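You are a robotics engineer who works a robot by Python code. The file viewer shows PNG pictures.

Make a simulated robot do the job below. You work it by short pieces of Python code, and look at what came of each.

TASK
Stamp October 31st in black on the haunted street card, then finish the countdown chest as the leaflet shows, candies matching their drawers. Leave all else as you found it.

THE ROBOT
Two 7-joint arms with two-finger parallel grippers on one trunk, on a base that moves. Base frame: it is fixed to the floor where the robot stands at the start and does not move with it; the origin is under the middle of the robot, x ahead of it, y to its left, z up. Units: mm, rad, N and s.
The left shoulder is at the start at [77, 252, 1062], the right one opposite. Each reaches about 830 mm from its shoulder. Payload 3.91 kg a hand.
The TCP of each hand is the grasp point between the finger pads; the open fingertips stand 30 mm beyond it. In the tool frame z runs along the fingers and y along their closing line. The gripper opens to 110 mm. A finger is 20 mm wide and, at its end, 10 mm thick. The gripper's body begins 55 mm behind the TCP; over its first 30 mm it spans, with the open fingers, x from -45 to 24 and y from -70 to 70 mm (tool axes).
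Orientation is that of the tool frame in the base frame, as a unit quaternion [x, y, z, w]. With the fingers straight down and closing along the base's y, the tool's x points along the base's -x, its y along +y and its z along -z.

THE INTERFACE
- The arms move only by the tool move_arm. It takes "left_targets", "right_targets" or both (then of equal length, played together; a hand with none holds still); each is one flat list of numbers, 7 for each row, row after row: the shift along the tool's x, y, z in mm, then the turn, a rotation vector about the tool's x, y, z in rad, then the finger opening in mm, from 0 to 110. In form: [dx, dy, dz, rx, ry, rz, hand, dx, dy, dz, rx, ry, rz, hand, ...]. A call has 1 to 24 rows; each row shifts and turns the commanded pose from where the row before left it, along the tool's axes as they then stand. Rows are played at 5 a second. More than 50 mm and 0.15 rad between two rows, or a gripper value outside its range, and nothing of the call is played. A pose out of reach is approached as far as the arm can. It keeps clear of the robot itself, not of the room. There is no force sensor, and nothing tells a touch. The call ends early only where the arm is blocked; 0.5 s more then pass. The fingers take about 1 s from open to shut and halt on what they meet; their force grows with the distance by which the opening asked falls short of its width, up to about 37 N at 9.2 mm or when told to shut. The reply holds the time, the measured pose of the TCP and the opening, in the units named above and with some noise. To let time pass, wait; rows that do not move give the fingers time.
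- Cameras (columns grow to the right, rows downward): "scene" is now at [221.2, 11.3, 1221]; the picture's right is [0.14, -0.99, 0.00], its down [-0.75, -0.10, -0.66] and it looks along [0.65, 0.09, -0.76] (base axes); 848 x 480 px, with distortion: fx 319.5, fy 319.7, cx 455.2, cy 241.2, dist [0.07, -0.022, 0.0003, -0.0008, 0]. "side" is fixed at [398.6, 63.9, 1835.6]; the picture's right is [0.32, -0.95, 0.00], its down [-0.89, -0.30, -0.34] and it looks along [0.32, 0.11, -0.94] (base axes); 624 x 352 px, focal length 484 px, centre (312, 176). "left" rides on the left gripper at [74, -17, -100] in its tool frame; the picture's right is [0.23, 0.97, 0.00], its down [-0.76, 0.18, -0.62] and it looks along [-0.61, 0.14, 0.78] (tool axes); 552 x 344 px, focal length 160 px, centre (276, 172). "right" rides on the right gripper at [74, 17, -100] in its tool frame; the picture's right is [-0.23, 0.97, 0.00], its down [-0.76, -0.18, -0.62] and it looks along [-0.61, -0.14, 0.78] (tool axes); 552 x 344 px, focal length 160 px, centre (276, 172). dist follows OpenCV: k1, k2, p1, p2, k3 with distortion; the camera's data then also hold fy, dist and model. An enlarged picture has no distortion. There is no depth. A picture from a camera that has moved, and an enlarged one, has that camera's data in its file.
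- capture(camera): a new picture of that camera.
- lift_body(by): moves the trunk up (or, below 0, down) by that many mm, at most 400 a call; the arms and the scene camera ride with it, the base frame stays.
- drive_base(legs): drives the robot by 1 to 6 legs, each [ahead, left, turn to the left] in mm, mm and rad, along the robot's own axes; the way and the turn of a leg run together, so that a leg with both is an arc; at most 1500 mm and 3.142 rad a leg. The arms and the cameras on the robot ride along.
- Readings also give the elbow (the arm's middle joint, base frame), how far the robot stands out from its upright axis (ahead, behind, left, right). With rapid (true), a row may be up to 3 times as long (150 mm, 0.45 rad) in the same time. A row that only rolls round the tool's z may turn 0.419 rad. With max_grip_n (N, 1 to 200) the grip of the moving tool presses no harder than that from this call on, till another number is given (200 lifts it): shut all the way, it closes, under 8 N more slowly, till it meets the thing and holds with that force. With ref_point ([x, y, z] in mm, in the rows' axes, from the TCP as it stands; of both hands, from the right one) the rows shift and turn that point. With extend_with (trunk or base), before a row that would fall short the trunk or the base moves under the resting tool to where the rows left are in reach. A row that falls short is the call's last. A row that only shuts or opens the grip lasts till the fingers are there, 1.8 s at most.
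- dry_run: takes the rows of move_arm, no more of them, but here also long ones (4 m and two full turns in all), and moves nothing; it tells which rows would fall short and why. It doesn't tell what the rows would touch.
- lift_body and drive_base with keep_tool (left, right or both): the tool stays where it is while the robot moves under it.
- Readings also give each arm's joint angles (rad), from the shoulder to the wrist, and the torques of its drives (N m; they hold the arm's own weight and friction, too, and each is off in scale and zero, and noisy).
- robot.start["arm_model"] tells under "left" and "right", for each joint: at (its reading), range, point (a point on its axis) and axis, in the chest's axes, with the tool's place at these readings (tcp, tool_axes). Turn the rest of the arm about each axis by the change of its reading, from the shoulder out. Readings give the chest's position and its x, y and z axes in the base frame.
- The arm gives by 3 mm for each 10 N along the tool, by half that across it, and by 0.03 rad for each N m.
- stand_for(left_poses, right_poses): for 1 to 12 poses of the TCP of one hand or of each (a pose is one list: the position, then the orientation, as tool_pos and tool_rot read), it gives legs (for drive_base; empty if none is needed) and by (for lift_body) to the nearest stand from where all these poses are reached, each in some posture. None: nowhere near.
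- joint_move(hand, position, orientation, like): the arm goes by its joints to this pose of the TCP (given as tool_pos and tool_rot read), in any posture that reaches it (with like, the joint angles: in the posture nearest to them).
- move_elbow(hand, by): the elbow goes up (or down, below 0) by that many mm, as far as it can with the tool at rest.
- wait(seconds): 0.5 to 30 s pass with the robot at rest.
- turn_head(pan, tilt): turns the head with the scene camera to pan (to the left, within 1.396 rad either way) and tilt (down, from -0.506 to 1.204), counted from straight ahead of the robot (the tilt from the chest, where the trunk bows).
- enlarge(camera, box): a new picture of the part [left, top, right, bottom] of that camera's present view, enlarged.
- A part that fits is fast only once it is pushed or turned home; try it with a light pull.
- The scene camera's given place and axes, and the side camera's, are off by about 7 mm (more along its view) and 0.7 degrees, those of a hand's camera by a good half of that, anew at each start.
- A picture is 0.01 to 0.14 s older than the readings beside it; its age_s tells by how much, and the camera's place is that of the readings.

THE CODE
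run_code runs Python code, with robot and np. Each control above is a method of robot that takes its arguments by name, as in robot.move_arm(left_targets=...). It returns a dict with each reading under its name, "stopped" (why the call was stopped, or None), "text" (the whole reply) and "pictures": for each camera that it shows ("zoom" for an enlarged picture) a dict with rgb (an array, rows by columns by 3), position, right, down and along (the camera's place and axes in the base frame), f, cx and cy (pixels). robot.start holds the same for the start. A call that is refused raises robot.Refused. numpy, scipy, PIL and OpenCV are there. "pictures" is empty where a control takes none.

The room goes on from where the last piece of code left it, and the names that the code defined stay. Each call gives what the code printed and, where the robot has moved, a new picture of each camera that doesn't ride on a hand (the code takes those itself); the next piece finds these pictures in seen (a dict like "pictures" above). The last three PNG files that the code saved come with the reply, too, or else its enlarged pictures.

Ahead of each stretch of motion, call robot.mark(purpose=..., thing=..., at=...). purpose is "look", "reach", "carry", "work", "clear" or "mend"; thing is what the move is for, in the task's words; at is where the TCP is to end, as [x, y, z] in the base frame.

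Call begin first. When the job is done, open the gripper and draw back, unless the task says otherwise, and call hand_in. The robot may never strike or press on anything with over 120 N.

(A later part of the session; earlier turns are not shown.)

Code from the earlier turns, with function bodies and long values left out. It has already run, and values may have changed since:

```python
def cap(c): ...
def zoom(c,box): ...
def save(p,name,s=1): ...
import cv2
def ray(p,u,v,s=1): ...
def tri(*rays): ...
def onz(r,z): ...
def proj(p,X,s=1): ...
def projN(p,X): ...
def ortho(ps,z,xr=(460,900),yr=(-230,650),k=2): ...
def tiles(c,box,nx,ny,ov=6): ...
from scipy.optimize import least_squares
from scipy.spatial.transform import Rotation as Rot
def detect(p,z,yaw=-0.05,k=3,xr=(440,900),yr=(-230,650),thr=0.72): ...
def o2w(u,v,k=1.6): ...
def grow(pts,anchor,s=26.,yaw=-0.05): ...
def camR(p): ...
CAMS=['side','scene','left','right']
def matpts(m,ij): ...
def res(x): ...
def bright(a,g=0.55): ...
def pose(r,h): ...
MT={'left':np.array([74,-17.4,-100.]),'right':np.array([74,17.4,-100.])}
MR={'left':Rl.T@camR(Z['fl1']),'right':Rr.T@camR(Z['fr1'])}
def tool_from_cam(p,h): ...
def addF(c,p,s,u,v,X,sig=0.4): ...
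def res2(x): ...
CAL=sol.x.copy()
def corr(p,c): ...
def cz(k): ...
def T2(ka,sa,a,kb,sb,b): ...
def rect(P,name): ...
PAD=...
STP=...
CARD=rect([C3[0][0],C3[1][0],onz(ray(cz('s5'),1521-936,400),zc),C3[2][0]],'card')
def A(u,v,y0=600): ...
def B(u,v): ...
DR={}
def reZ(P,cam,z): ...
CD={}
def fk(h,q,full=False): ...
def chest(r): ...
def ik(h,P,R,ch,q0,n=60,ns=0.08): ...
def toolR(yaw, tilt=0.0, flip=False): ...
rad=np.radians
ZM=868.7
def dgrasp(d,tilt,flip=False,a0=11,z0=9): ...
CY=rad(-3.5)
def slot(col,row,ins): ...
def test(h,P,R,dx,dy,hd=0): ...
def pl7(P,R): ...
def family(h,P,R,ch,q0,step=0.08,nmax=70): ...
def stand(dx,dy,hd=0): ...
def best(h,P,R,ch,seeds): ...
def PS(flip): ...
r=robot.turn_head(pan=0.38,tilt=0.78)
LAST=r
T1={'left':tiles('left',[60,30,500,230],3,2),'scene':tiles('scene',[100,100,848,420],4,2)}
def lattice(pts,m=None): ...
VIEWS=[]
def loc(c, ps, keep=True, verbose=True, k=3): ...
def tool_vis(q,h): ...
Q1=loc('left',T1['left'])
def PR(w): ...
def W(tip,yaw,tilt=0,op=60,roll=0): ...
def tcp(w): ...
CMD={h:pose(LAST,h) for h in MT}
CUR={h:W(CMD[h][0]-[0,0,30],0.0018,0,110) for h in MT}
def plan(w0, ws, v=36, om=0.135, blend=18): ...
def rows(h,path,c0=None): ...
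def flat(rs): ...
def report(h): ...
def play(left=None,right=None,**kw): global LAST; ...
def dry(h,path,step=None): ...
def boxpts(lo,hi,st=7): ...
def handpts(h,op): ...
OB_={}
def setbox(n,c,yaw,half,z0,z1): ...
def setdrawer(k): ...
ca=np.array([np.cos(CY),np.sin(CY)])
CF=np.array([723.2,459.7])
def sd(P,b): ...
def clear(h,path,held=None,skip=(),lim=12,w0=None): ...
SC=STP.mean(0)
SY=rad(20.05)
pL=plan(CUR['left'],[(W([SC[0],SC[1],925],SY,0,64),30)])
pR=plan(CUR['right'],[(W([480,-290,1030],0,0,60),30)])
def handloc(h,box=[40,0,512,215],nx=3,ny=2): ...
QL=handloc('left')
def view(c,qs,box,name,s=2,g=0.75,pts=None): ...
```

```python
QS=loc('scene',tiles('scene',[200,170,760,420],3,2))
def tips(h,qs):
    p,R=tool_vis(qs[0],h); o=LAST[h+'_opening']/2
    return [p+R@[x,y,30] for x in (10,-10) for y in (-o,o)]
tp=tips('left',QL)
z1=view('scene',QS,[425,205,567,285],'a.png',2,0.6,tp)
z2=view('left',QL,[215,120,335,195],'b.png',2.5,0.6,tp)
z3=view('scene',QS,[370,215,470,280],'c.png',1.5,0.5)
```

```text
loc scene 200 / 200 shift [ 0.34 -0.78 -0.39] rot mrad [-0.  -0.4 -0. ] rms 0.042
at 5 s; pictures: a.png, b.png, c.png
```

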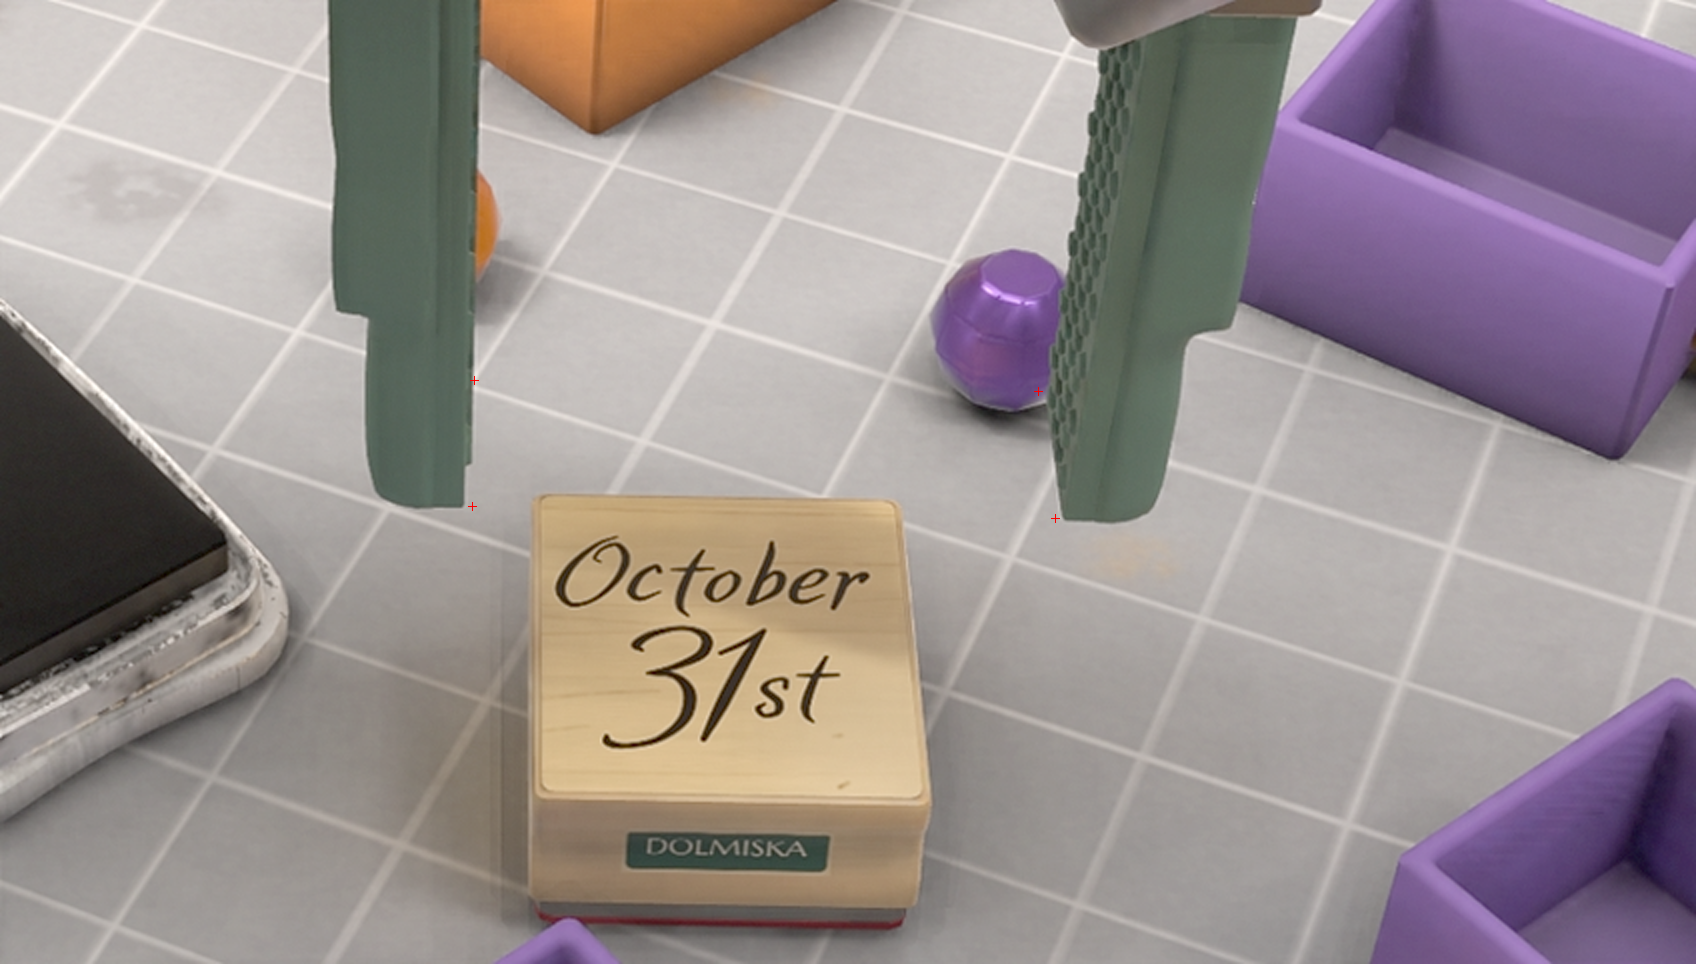

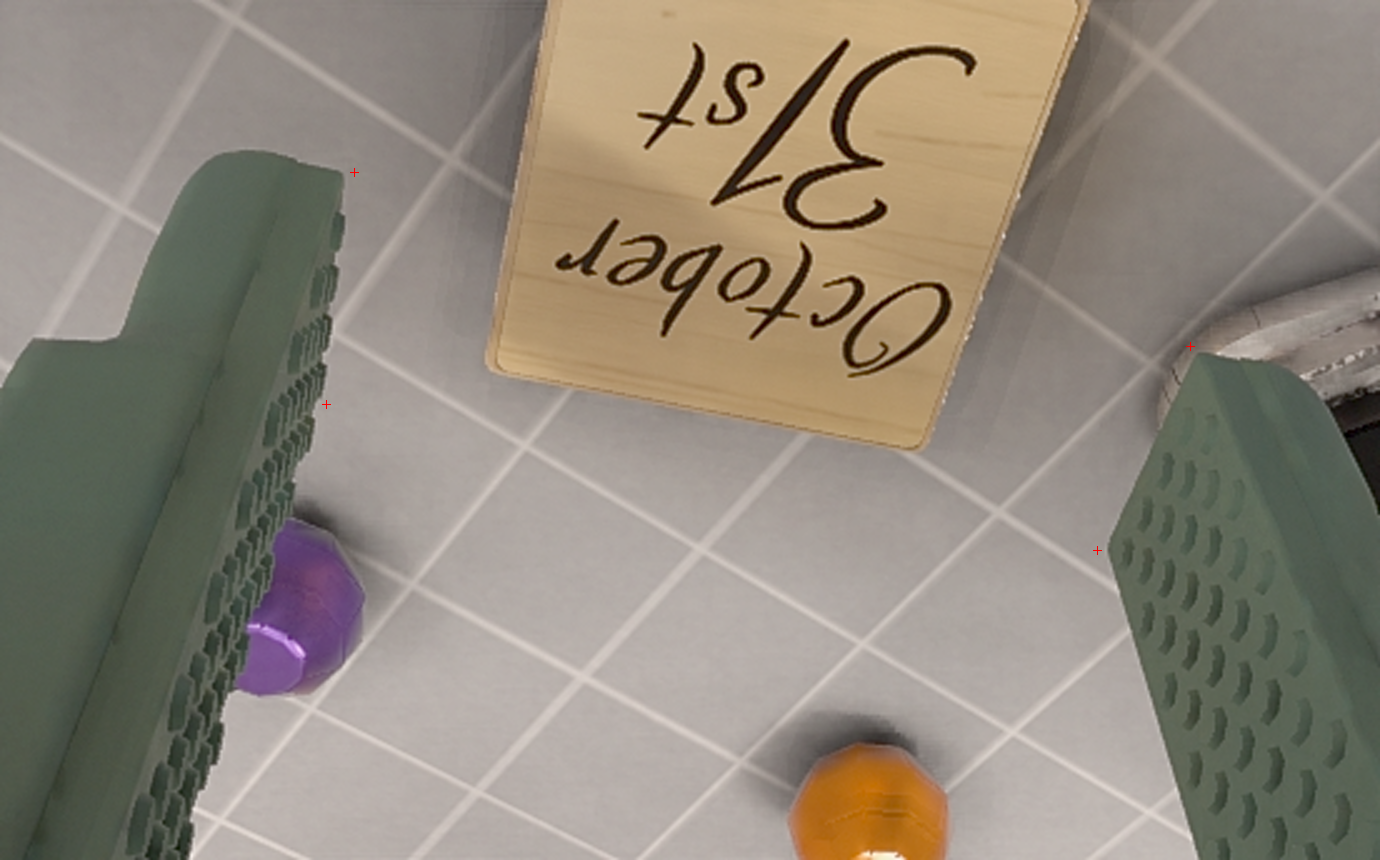

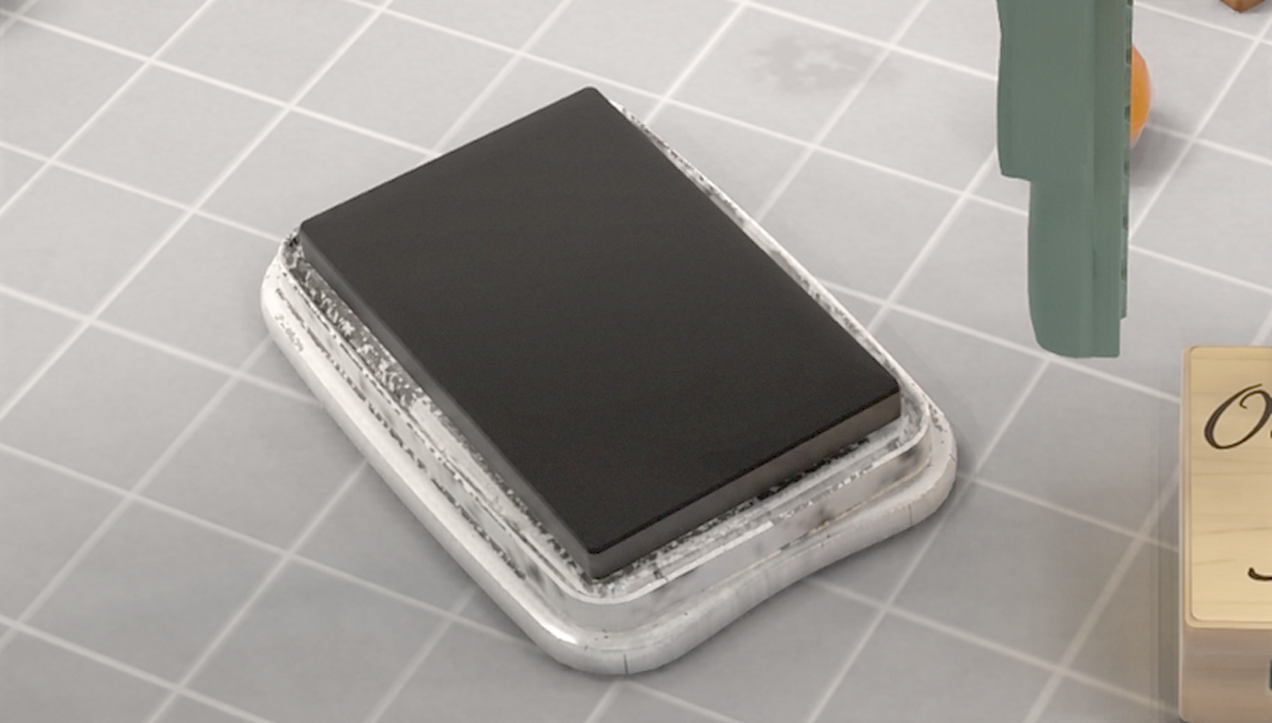

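```python
p,R=tool_vis(QL[0],'left')
for a,b in [((464,507),(1196,353)),((1063,520),(344,172))]:
    X,e=tri(ray(z1,*a,2),ray(z2,*b,2.5)); print(R.T@(X-p),e)
# the text on the stamp, relative to its centre
Rs=Rot.from_euler('z',SY).as_matrix()
for nm,uv in [('O top',(608,535)),('O left',(555,588)),('r right',(868,578)),('3 bottom',(632,748))]: print(nm,Rs.T@(onz(ray(z1,*uv,2),892.7)-SC))
CC=CARD.mean(0); CYAW=rad(-3.6); Rc=Rot.from_euler('z',CYAW).as_matrix()
for uv in [(1349,260),(1284,257),(1187,256),(1433,288)]: print('roof',Rc.T@(onz(ray(cz('s5'),uv[0]-936,uv[1]),881.9)-CC))
```

```text
[ 9.22 32.82 30.8 ] [0.2, 0.2]
[  9.38 -32.82  30.94] [0.1, 0.1]
O top [17.24 13.38  0.01]
O left [ 8.27 19.82  0.01]
r right [ 10.81 -17.46   0.01]
3 bottom [-16.71  11.17   0.01]
roof [-7.23 -0.4   0.01]
roof [-9.22 14.58  0.01]
roof [-13.25  36.79   0.01]
roof [-11.92 -20.72   0.01]
at 5 s; pictures: none, as the robot has not moved
```

```python
TV={'left':np.array([-0.3,0,0.8]),'right':np.array([-0.3,0,0.8])}
_tv=tool_vis
def tool_vis(q,h):
    p,R=_tv(q,h); return p+R@TV[h],R
def rebase(h,qs,f=1.0,fr=None):
    p,R=tool_vis(qs[0],h); fr=f if fr is None else fr
    CMD[h]=(CMD[h][0]+f*(p-CMD[h][0]),Rot.from_rotvec(fr*Rot.from_matrix(R@CMD[h][1].T).as_rotvec()).as_matrix()@CMD[h][1])
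rebase('left',QL,0.8,0.6)
def hold(w,op,n=1):
    w=np.array(w,float); w[6]=op; return [w]*n
wg=W([SC[0],SC[1],876.0],SY,0,58)
pL=plan(CUR['left'],[(W([SC[0],SC[1],888],SY,0,58),20),(wg,9)])
clear('left',pL)
play(left=pL+hold(wg,33))
QL=handloc('left')
z=view('left',QL,[170,70,430,232],'a.png',2)
```

```text
rows 4 near: {('fing', 'stamp'): (6.5, 3), ('fing', 'mat'): (7.3, 3)}
left t 6.4 tcp [621.2 180.8 905.8] err [-0.2 -0.2 -0.2] rot err mrad [-1.  6. -2.] open 43.9 q [ 2.22  0.53 -1.59  1.72 -1.49  1.59 -1.61] chest z 1073.4 stopped None
loc left 53 / 53 shift [-0.11 -1.52 -0.9 ] rot mrad [ 1.1  0.5 -1.1] rms 0.031
 vis tcp [622.96 180.73 906.01] vis-cmd [ 1.52 -0.3   0.01] rot mrad [ 1.1  3.8 -2.7]
at 6 s; pictures: scene, side, a.png
```

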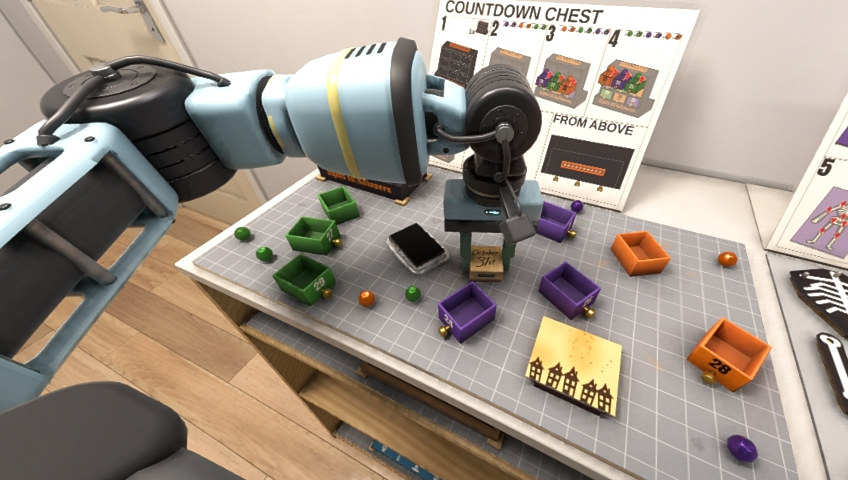

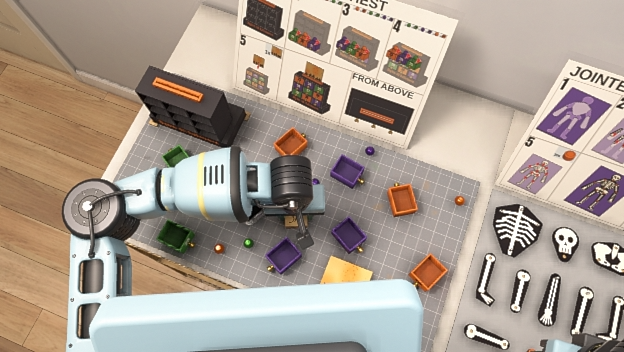

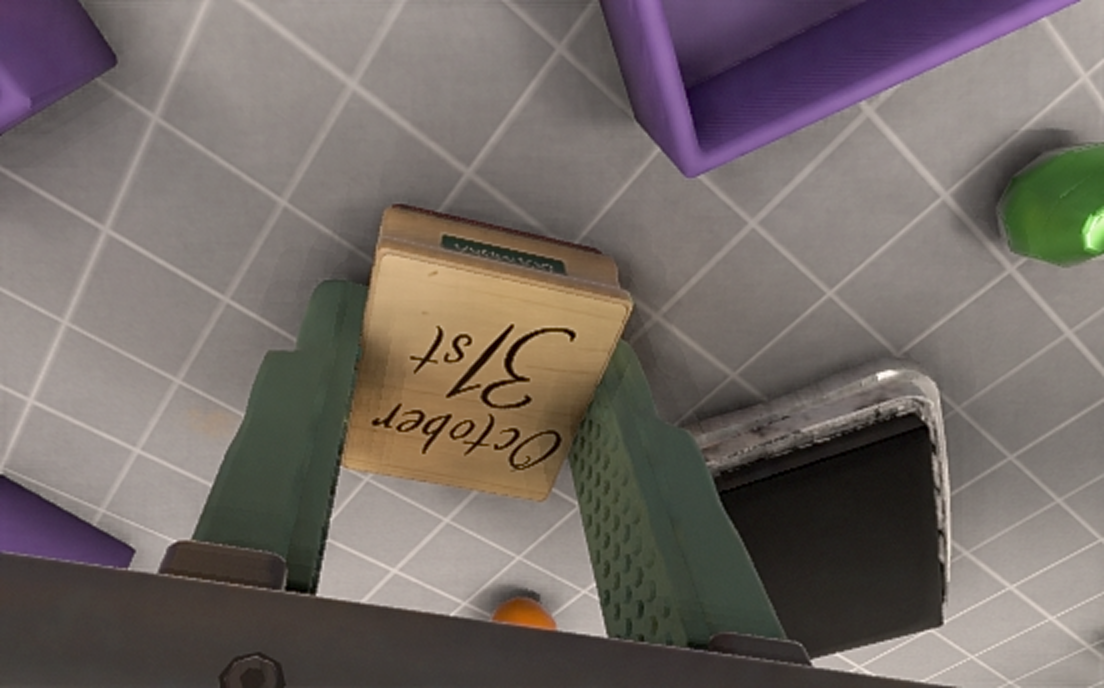

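```python
def dirv(y): return np.array([np.cos(y),np.sin(y),0])
PC=PAD.mean(0); PY=rad(59.0)
def stw(c,yaw,zb,op=33): return W(np.r_[c[:2],zb+7.3]+0.4*dirv(yaw),yaw,0,op)   # zb: height of the rubber face
heldS=boxpts([-24,-22.5,13.3],[24,22.5,37.3])
pL=plan(CUR['left'],[(stw(SC,SY,902),20),(stw(PC,PY,904),30),(stw(PC,PY,889),10)])
clear('left',pL,heldS,skip=['stamp']); dry('left',pL)
robot.mark(purpose='carry',thing='stamp',at=list(tcp(pL[-1])[0]))
play(left=pL); tq0=np.array(LAST['left_joint torques'])
robot.mark(purpose='work',thing='stamp on the black ink pad',at=list(tcp(stw(PC,PY,885.6))[0]))
pL=plan(CUR['left'],[(stw(PC,PY,880.0),3)])
play(left=pL+[pL[-1]]*2); tq1=np.array(LAST['left_joint torques']); print(tq0,tq1)
def force(h,dt):
    q=LAST[h+'_joint angles']; p,Rt,pts,axs=fk(h,q,True); J=np.vstack([np.cross(axs,p-pts).T/1000,axs.T]); c=chest(LAST)[1]
    w=np.linalg.lstsq(J.T,dt,rcond=None)[0]; return c@w[:3],c@w[3:]
print(force('left',tq1-tq0))
QL=handloc('left')
z=view('scene',QS,[360,195,480,285],'a.png',1.5,0.6)
```

```text
rows 8 near: {('held', 'mat'): (6.2, 0), ('held', 'pad'): (3.4, 7), ('fing', 'pad'): (10.7, 7)}
every row is in reach
left t 8.4 tcp [619.9 289.4 927.7] err [-1.4 -0.9  1.4] rot err mrad [-1.  2. -1.] open 43.9 q [ 2.29  0.8  -1.62  1.8  -1.45  1.61 -1.12] chest z 1073.4 stopped None
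left t 9.5 tcp [619.6 290.5 922.8] err [-1.7  0.2  5.5] rot err mrad [ 0.  0. -3.] open 43.9 q [ 2.28  0.8  -1.62  1.8  -1.46  1.6  -1.12] chest z 1073.9 stopped None
[16.27 -1.44  8.6  -0.82  0.06 -0.03 -0.02] [12.35 -1.54  5.53 -0.06  0.11 -0.29  0.04]
(array([-1.99, -0.25, -9.54]), array([-0.11, -0.48,  0.07]))
loc left 56 / 57 shift [ 0.61 -0.49  0.4 ] rot mrad [1.2 0.3 0.3] rms 0.04
 vis tcp [622.62 290.26 922.24] vis-cmd [ 1.28 -0.01  4.94] rot mrad [-0.1 -2.4 -2.9]
at 10 s; pictures: scene, side, a.png
```

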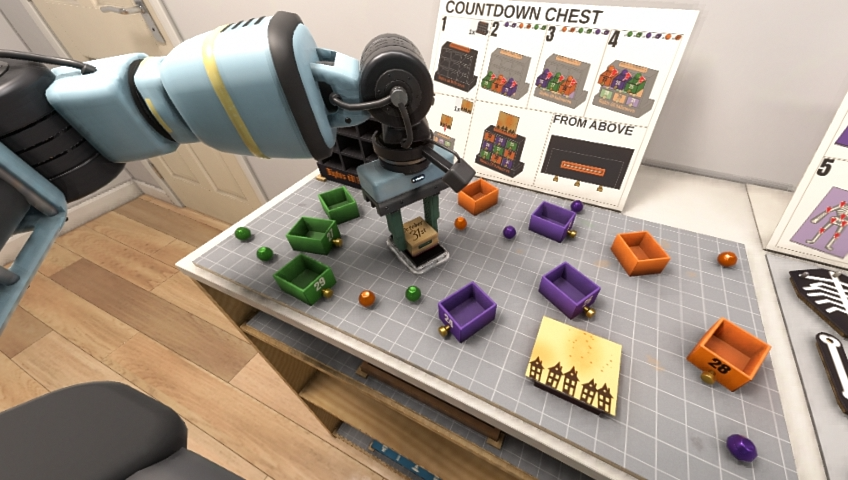

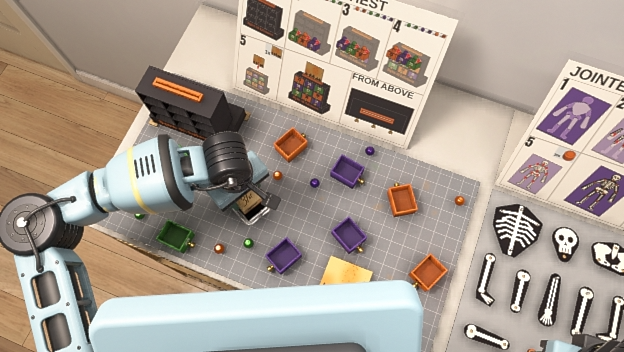

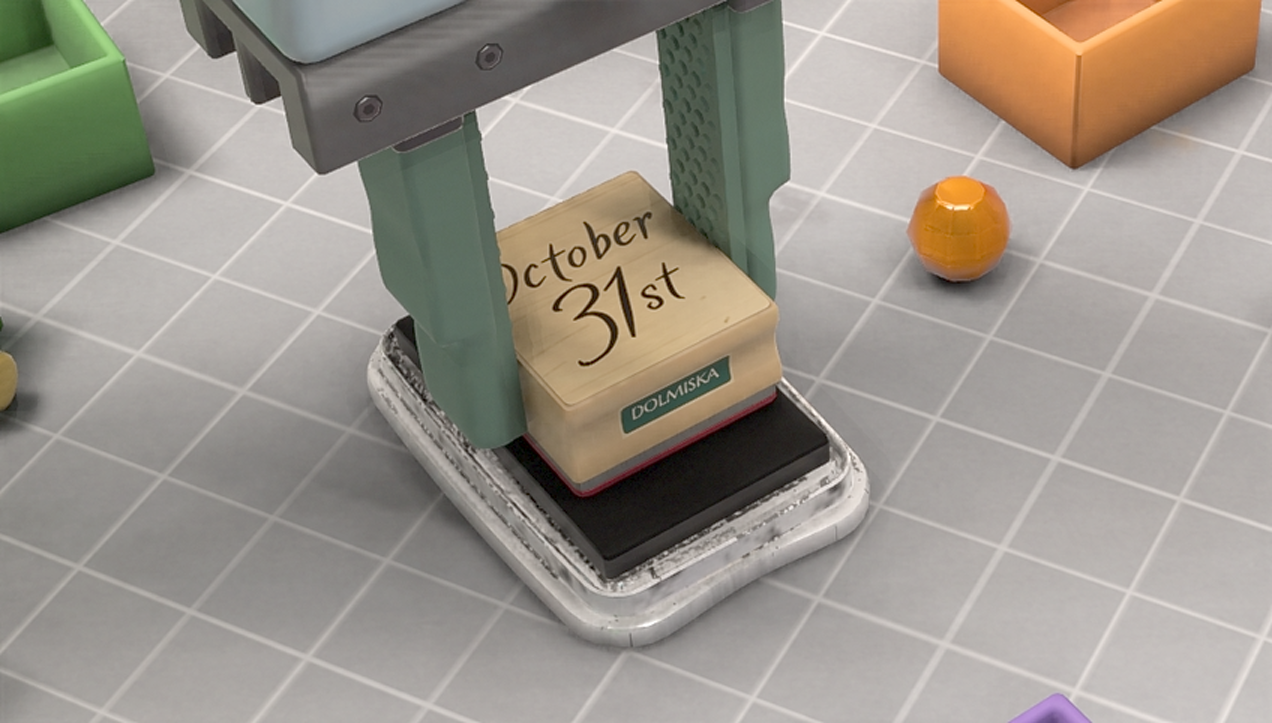

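```python
robot.mark(purpose='work',thing='stamp on the black ink pad',at=list(tcp(stw(PC,PY,885.6))[0]))
p1=plan(CUR['left'],[(stw(PC,PY,891),6)]); p2=plan(p1[-1],[(stw(PC,PY,878.5),4.5)])
play(left=p1+p2+[p2[-1]]*2); print(force('left',np.array(LAST['left_joint torques'])-tq0))
SP=CC+Rc@[15.5,-0.8,0]
pL=plan(CUR['left'],[(stw(PC,PY,890),6),(stw(PC,PY,918),20),(stw(SP,CYAW,918),32),(stw(SP,CYAW,890),14)])
clear('left',pL,heldS,skip=['stamp','pad']); dry('left',pL)
robot.mark(purpose='carry',thing='stamp',at=list(tcp(pL[-1])[0]))
play(left=pL); tq0=np.array(LAST['left_joint torques'])
QL=handloc('left')
z1=view('left',QL,[150,40,450,227],'a.png',2.5,pts=list(CARD))
z2=view('scene',QS,[505,290,655,425],'b.png',1.5,0.7,pts=list(CARD))
```

```text
left t 11.0 tcp [619.8 290.4 922.5] err [-1.5  0.1  6.7] rot err mrad [-2. -4.  3.] open 43.9 q [ 2.28  0.81 -1.61  1.8  -1.46  1.61 -1.12] chest z 1073.9 stopped None
(array([ -0.77,  -1.36, -12.67]), array([-0.1 , -0.29,  0.13]))
rows 13 near: {('held', 'mat'): (11.7, 0), ('held', 'card'): (8.0, 12)}
every row is in reach
left t 14.0 tcp [538.8  44.2 927. ] err [ 0.  -0.5 -0.3] rot err mrad [-2.  4.  3.] open 43.9 q [ 2.27  0.2  -1.55  1.76 -1.43  1.59 -1.64] chest z 1073.6 stopped None
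loc left 63 / 63 shift [-0.37 -1.38 -0.77] rot mrad [ 1.4  0.5 -1.9] rms 0.041
 vis tcp [540.15  43.66 927.55] vis-cmd [ 1.38 -0.99  0.25] rot mrad [-0.6  1.1  1.4]
at 14 s; pictures: scene, side, a.png, b.png
```

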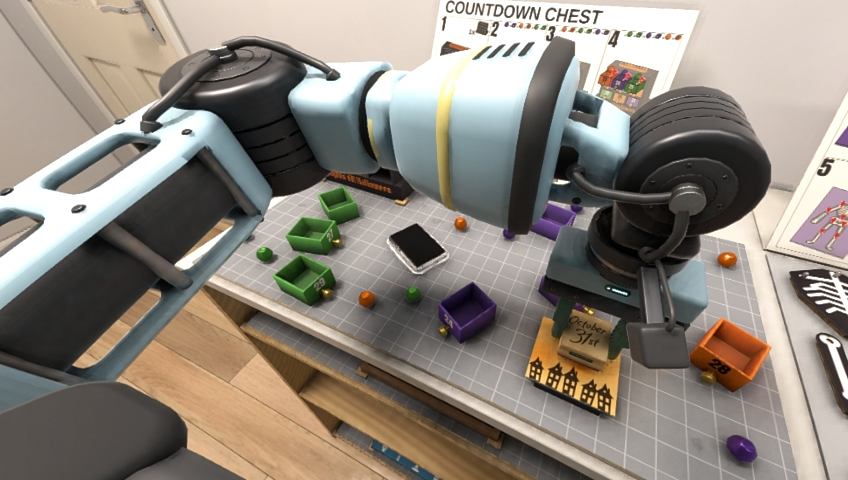

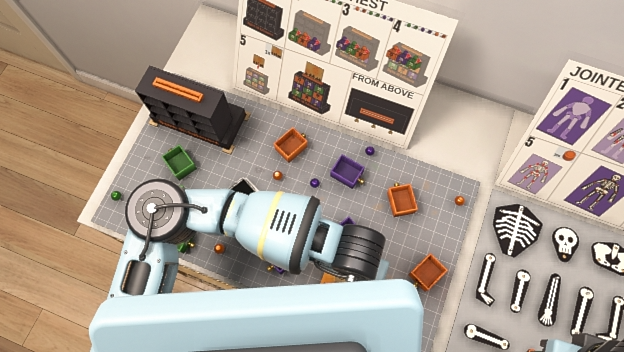

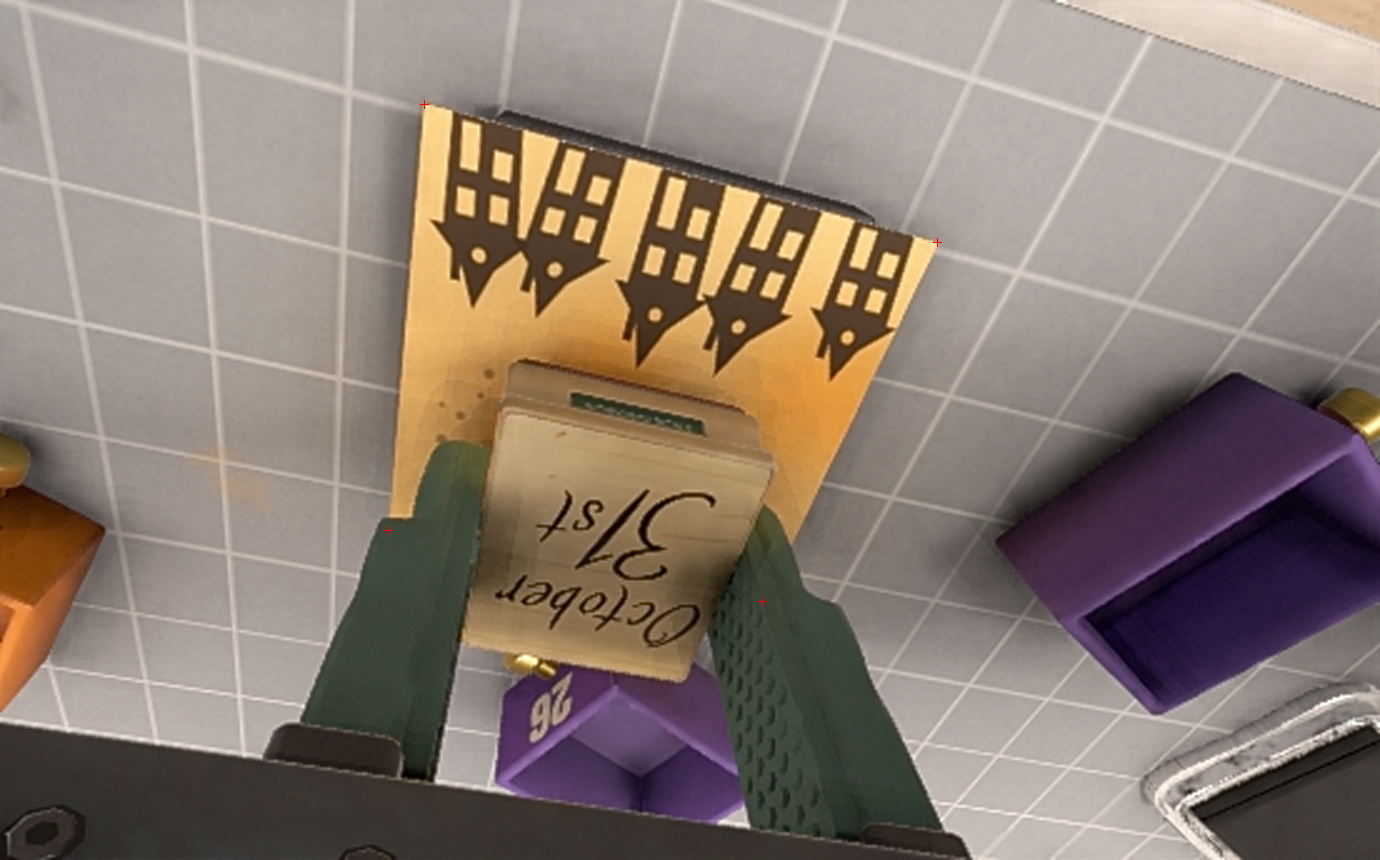

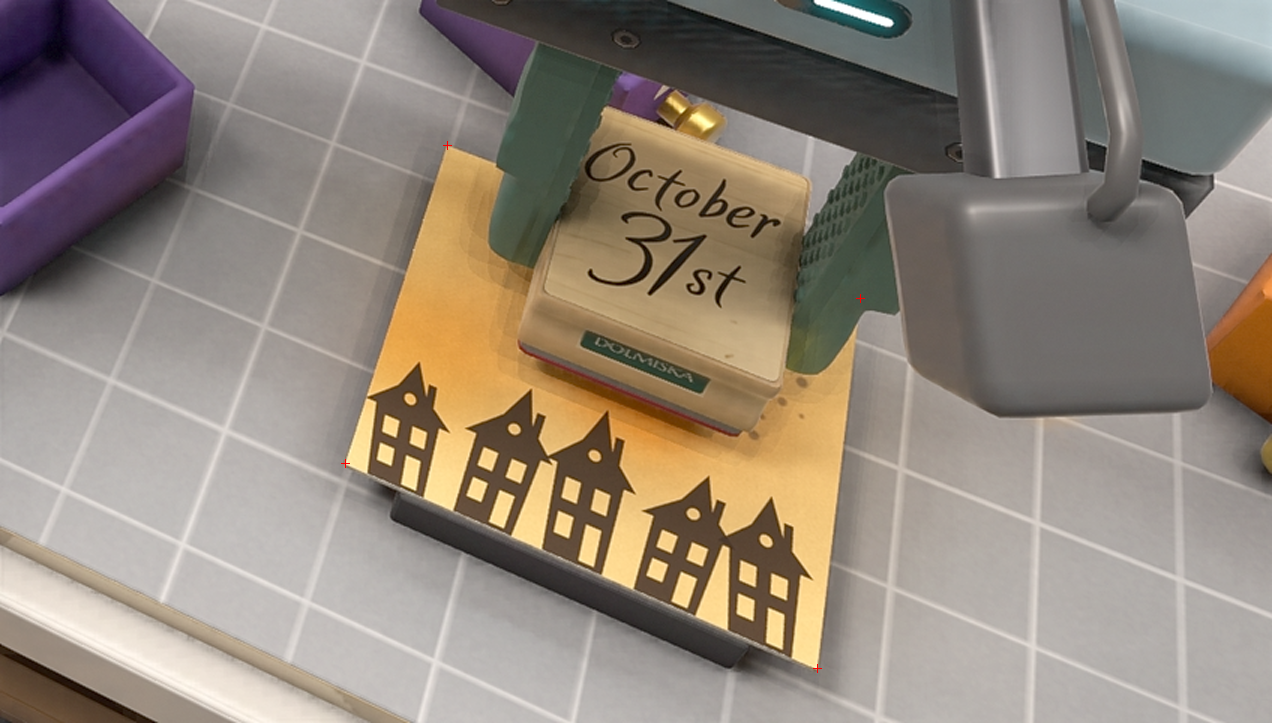

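```python
robot.mark(purpose='work',thing='stamp on the haunted street card',at=list(tcp(stw(SP,CYAW,882))[0]))
p1=plan(CUR['left'],[(stw(SP,CYAW,884),4),(stw(SP,CYAW,873.2),2.5)],blend=0)
play(left=p1+[p1[-1]]*4); print(force('left',np.array(LAST['left_joint torques'])-tq0))
pL=plan(CUR['left'],[(stw(SP,CYAW,886),4.5),(stw(SP,CYAW,920),18),(stw(SC,SY,920),30),(stw(SC,SY,890),16)])
clear('left',pL,heldS,skip=['stamp','card'])
robot.mark(purpose='carry',thing='stamp',at=list(tcp(stw(SC,SY,ZM))[0]))
play(left=pL)
z2=view('scene',QS,[505,300,655,425],'b.png',1.5,0.9,pts=list(CARD))
```

```text
left t 16.1 tcp [539.1  45.5 921.2] err [ 0.3  0.8 10.7] rot err mrad [0. 6. 3.] open 43.9 q [ 2.25  0.21 -1.56  1.77 -1.44  1.58 -1.64] chest z 1073.0 stopped None
(array([ -1.9 ,  -0.49, -16.87]), array([-0.17, -0.6 ,  0.  ]))
rows 11 near: {('held', 'mat'): (6.0, 0)}
left t 18.8 tcp [621.8 181.2 925.8] err [-0.   0.  -1.5] rot err mrad [-4. -1. -4.] open 43.9 q [ 2.25  0.53 -1.57  1.71 -1.46  1.61 -1.61] chest z 1072.8 stopped None
at 19 s; pictures: scene, side, b.png
```

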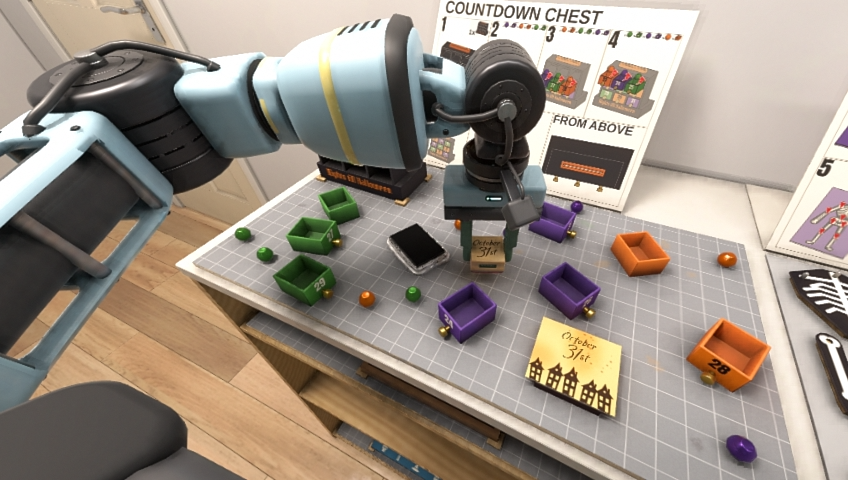

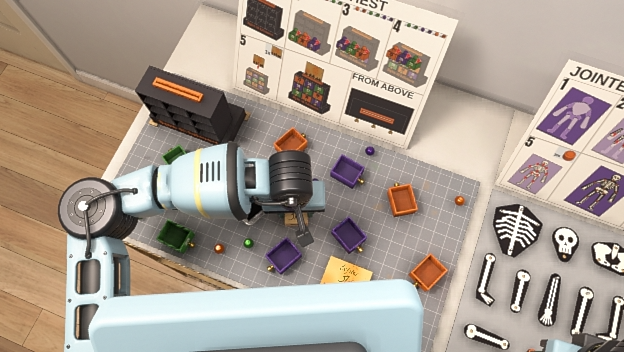

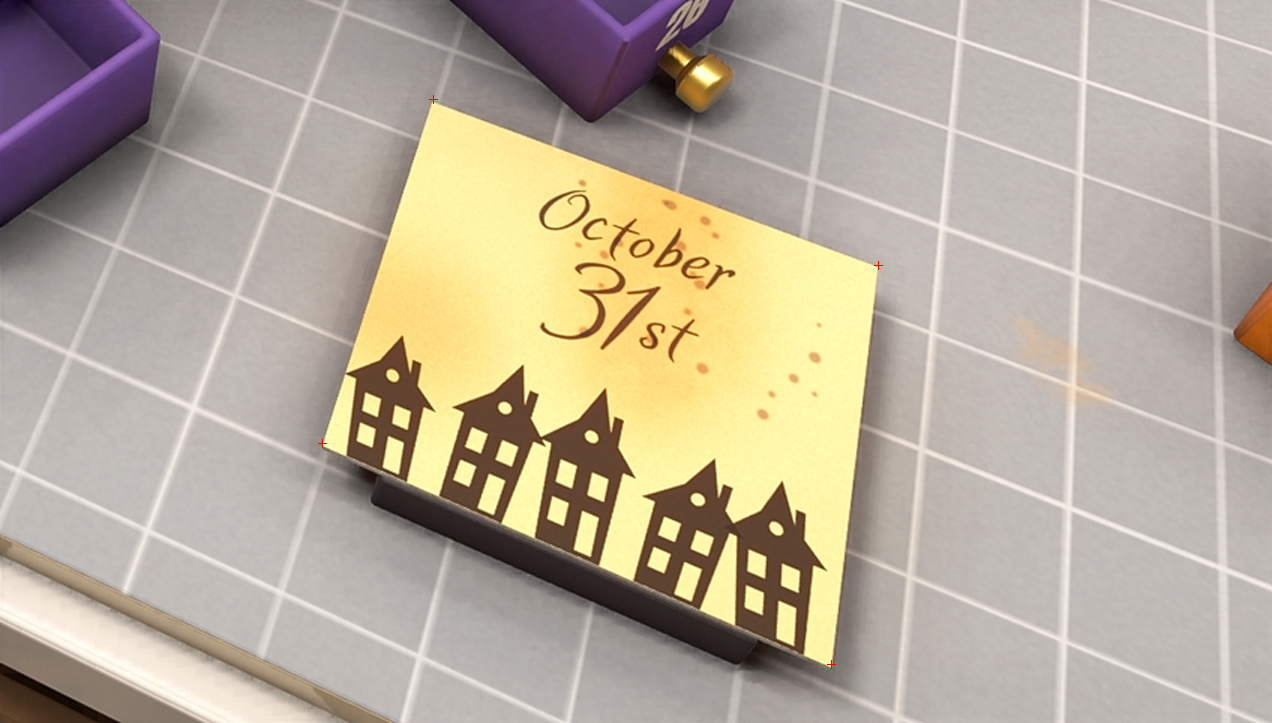

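```python
z=zoom('scene',[512,320,654,400]); save(z,'a.png',2)
im=z['rgb'].astype(int); 
for nm,(u0,v0,u1,v1) in {'text':(280,20,560,290),'house':(120,290,420,400)}.items():
    r=im[v0:v1,u0:u1].reshape(-1,3); i=np.argsort(r.sum(1)); print(nm,r[i[:50]].mean(0),r[i[200:400]].mean(0),r[i[len(i)*3//4]])
```

```text
text [94.9  50.64 14.94] [104.88  57.45  24.87] [253 234 143]
house [23.66 12.84  8.4 ] [33.49 27.88 26.88] [255 246 160]
at 19 s; pictures: a.png
```

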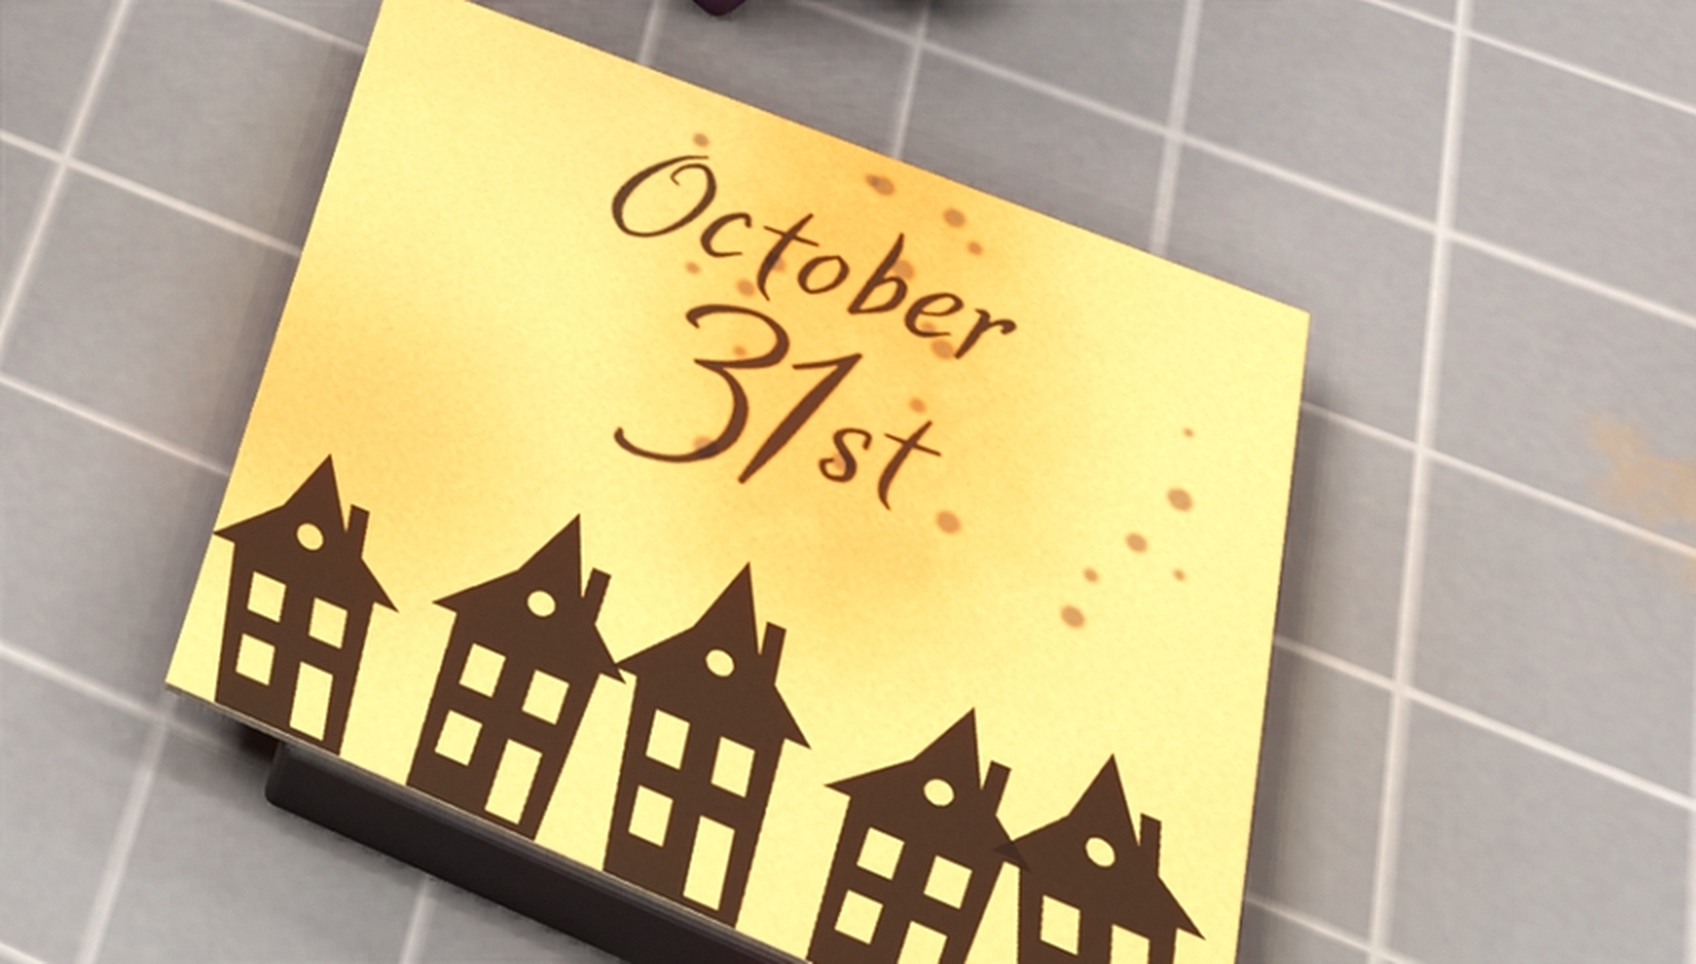

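```python
p1=plan(CUR['left'],[(stw(SC,SY,873),12),(stw(SC,SY,ZM),4)])
play(left=p1)
robot.mark(purpose='clear',thing='stamp',at=[621,181,950])
wo=stw(SC,SY,ZM,58)
play(left=[wo,wo]+plan(wo,[(stw(SC,SY,900,58),16)]))
del OB_['G2']
cy=DR['29']['yaw']-np.pi/2; G=CD['G2']
pL=plan(CUR['left'],[(stw(SC,SY,925,54),25),(W([G[0]+8,G[1]-25,935],cy,0,36),34),(W([G[0],G[1],898],cy,0,34),20)])
clear('left',pL); dry('left',pL)
robot.mark(purpose='reach',thing='green candy',at=[G[0],G[1],903])
play(left=pL)
QL=handloc('left')
def dcorn(d):
    a=dirv(d['yaw']);w=dirv(d['yaw']+np.pi/2); c=np.r_[d['c'],d.get('z',ZM)]
    return [c+a*i*27.5+w*j*22.5+[0,0,k] for i in(-1,1) for j in (-1,1) for k in (0,32)]
z1=view('left',QL,[100,20,452,240],'a.png',2.5,pts=[G,G+[0,0,10]]+dcorn(DR['29'])+dcorn(DR['27']))
```

```text
left t 19.9 tcp [621.5 181.9 905.8] err [-0.3  0.7 -0.2] rot err mrad [-2.  2. -4.] open 43.9 q [ 2.22  0.53 -1.59  1.72 -1.49  1.58 -1.61] chest z 1072.8 stopped None
left t 21.3 tcp [621.  180.9 938.6] err [-0.8 -0.3  1.3] rot err mrad [-4.  1.  2.] open 57.7 q [ 2.27  0.53 -1.55  1.71 -1.44  1.64 -1.61] chest z 1072.8 stopped None
rows 12 near: {}
every row is in reach
left t 24.4 tcp [523.1 489.1 924.7] err [-1.5 -0.1 -3.3] rot err mrad [-4.  8.  3.] open 33.7 q [ 2.22  1.42 -1.49  2.02 -1.48  1.72 -2.66] chest z 1071.2 stopped None
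loc left 39 / 39 shift [1.45 0.11 1.47] rot mrad [ 0.5 -0.3 -0.5] rms 0.041
 vis tcp [525.23 489.3  925.21] vis-cmd [ 0.66  0.09 -2.79] rot mrad [-3.1  4.6  2.4]
at 24 s; pictures: scene, side, a.png
```

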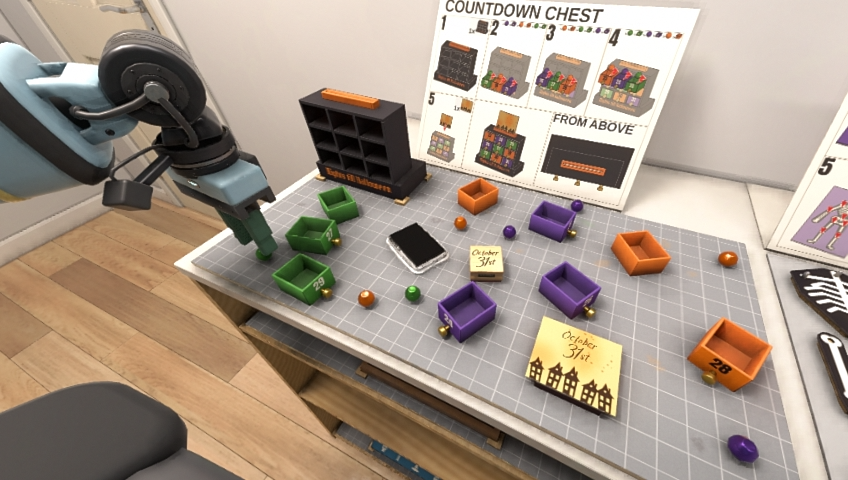

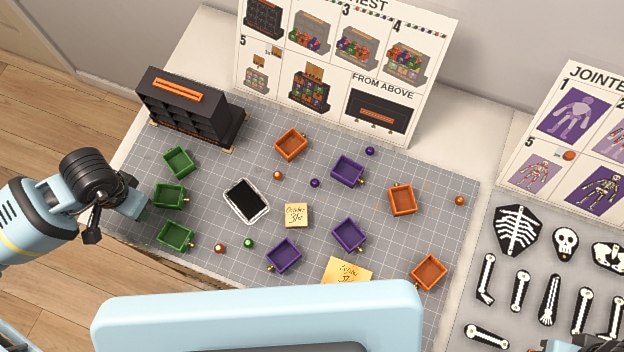

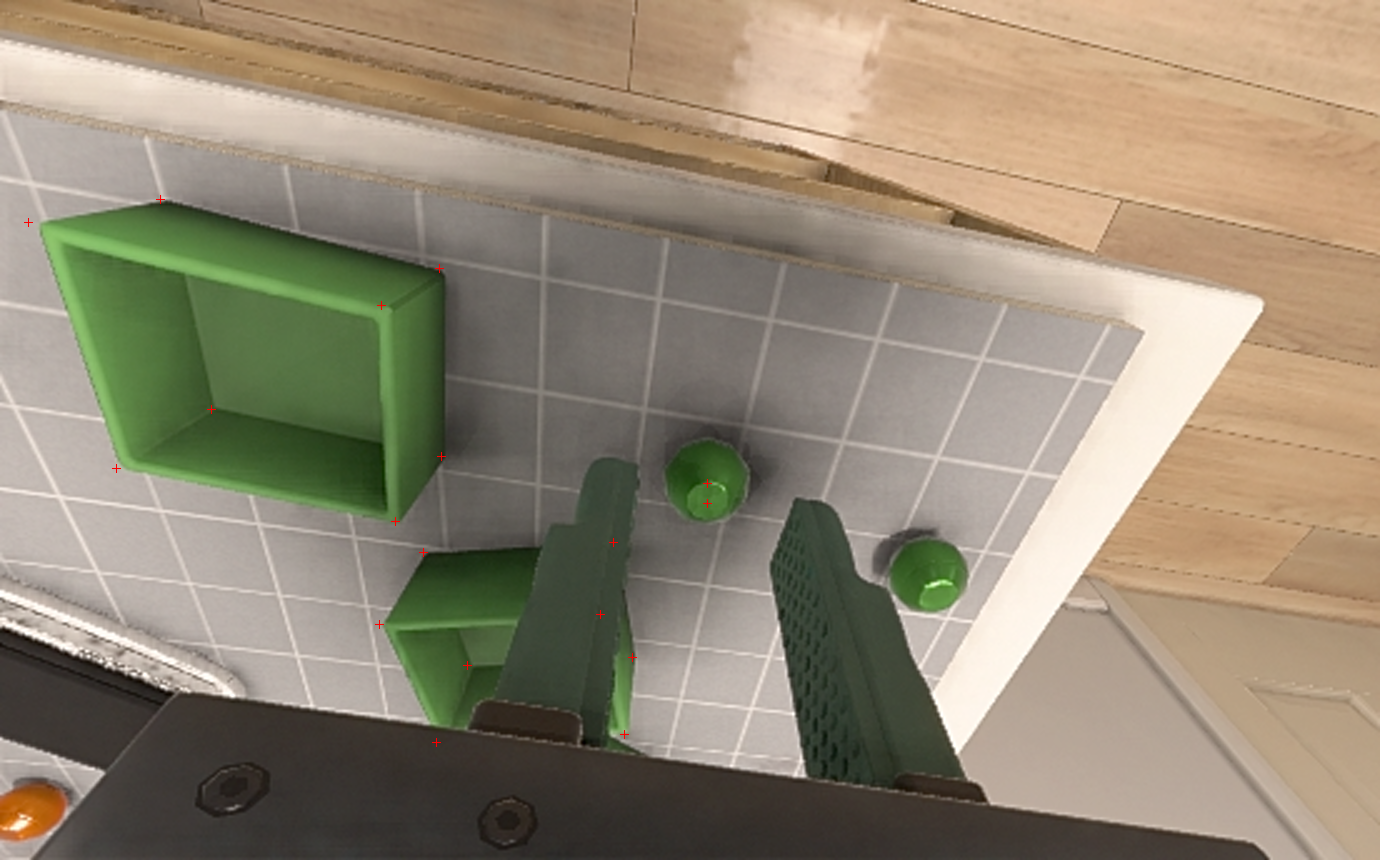

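```python
QS=loc('scene',tiles('scene',[200,170,760,420],3,2))
zc1=view('scene',QS,[290,80,432,160],'a.png',2,0.45)
zc2=view('scene',QS,[290,130,432,210],'b.png',2,0.45)
zc3=corr(zoom('side',[128,60,232,119]),'side'); save(bright(zc3['rgb'],0.5),'c.png',2.5)
```

```text
loc scene 221 / 221 shift [ 0.39 -0.69 -0.31] rot mrad [-0.  -0.3  0. ] rms 0.042
at 24 s; pictures: a.png, b.png, c.png
```

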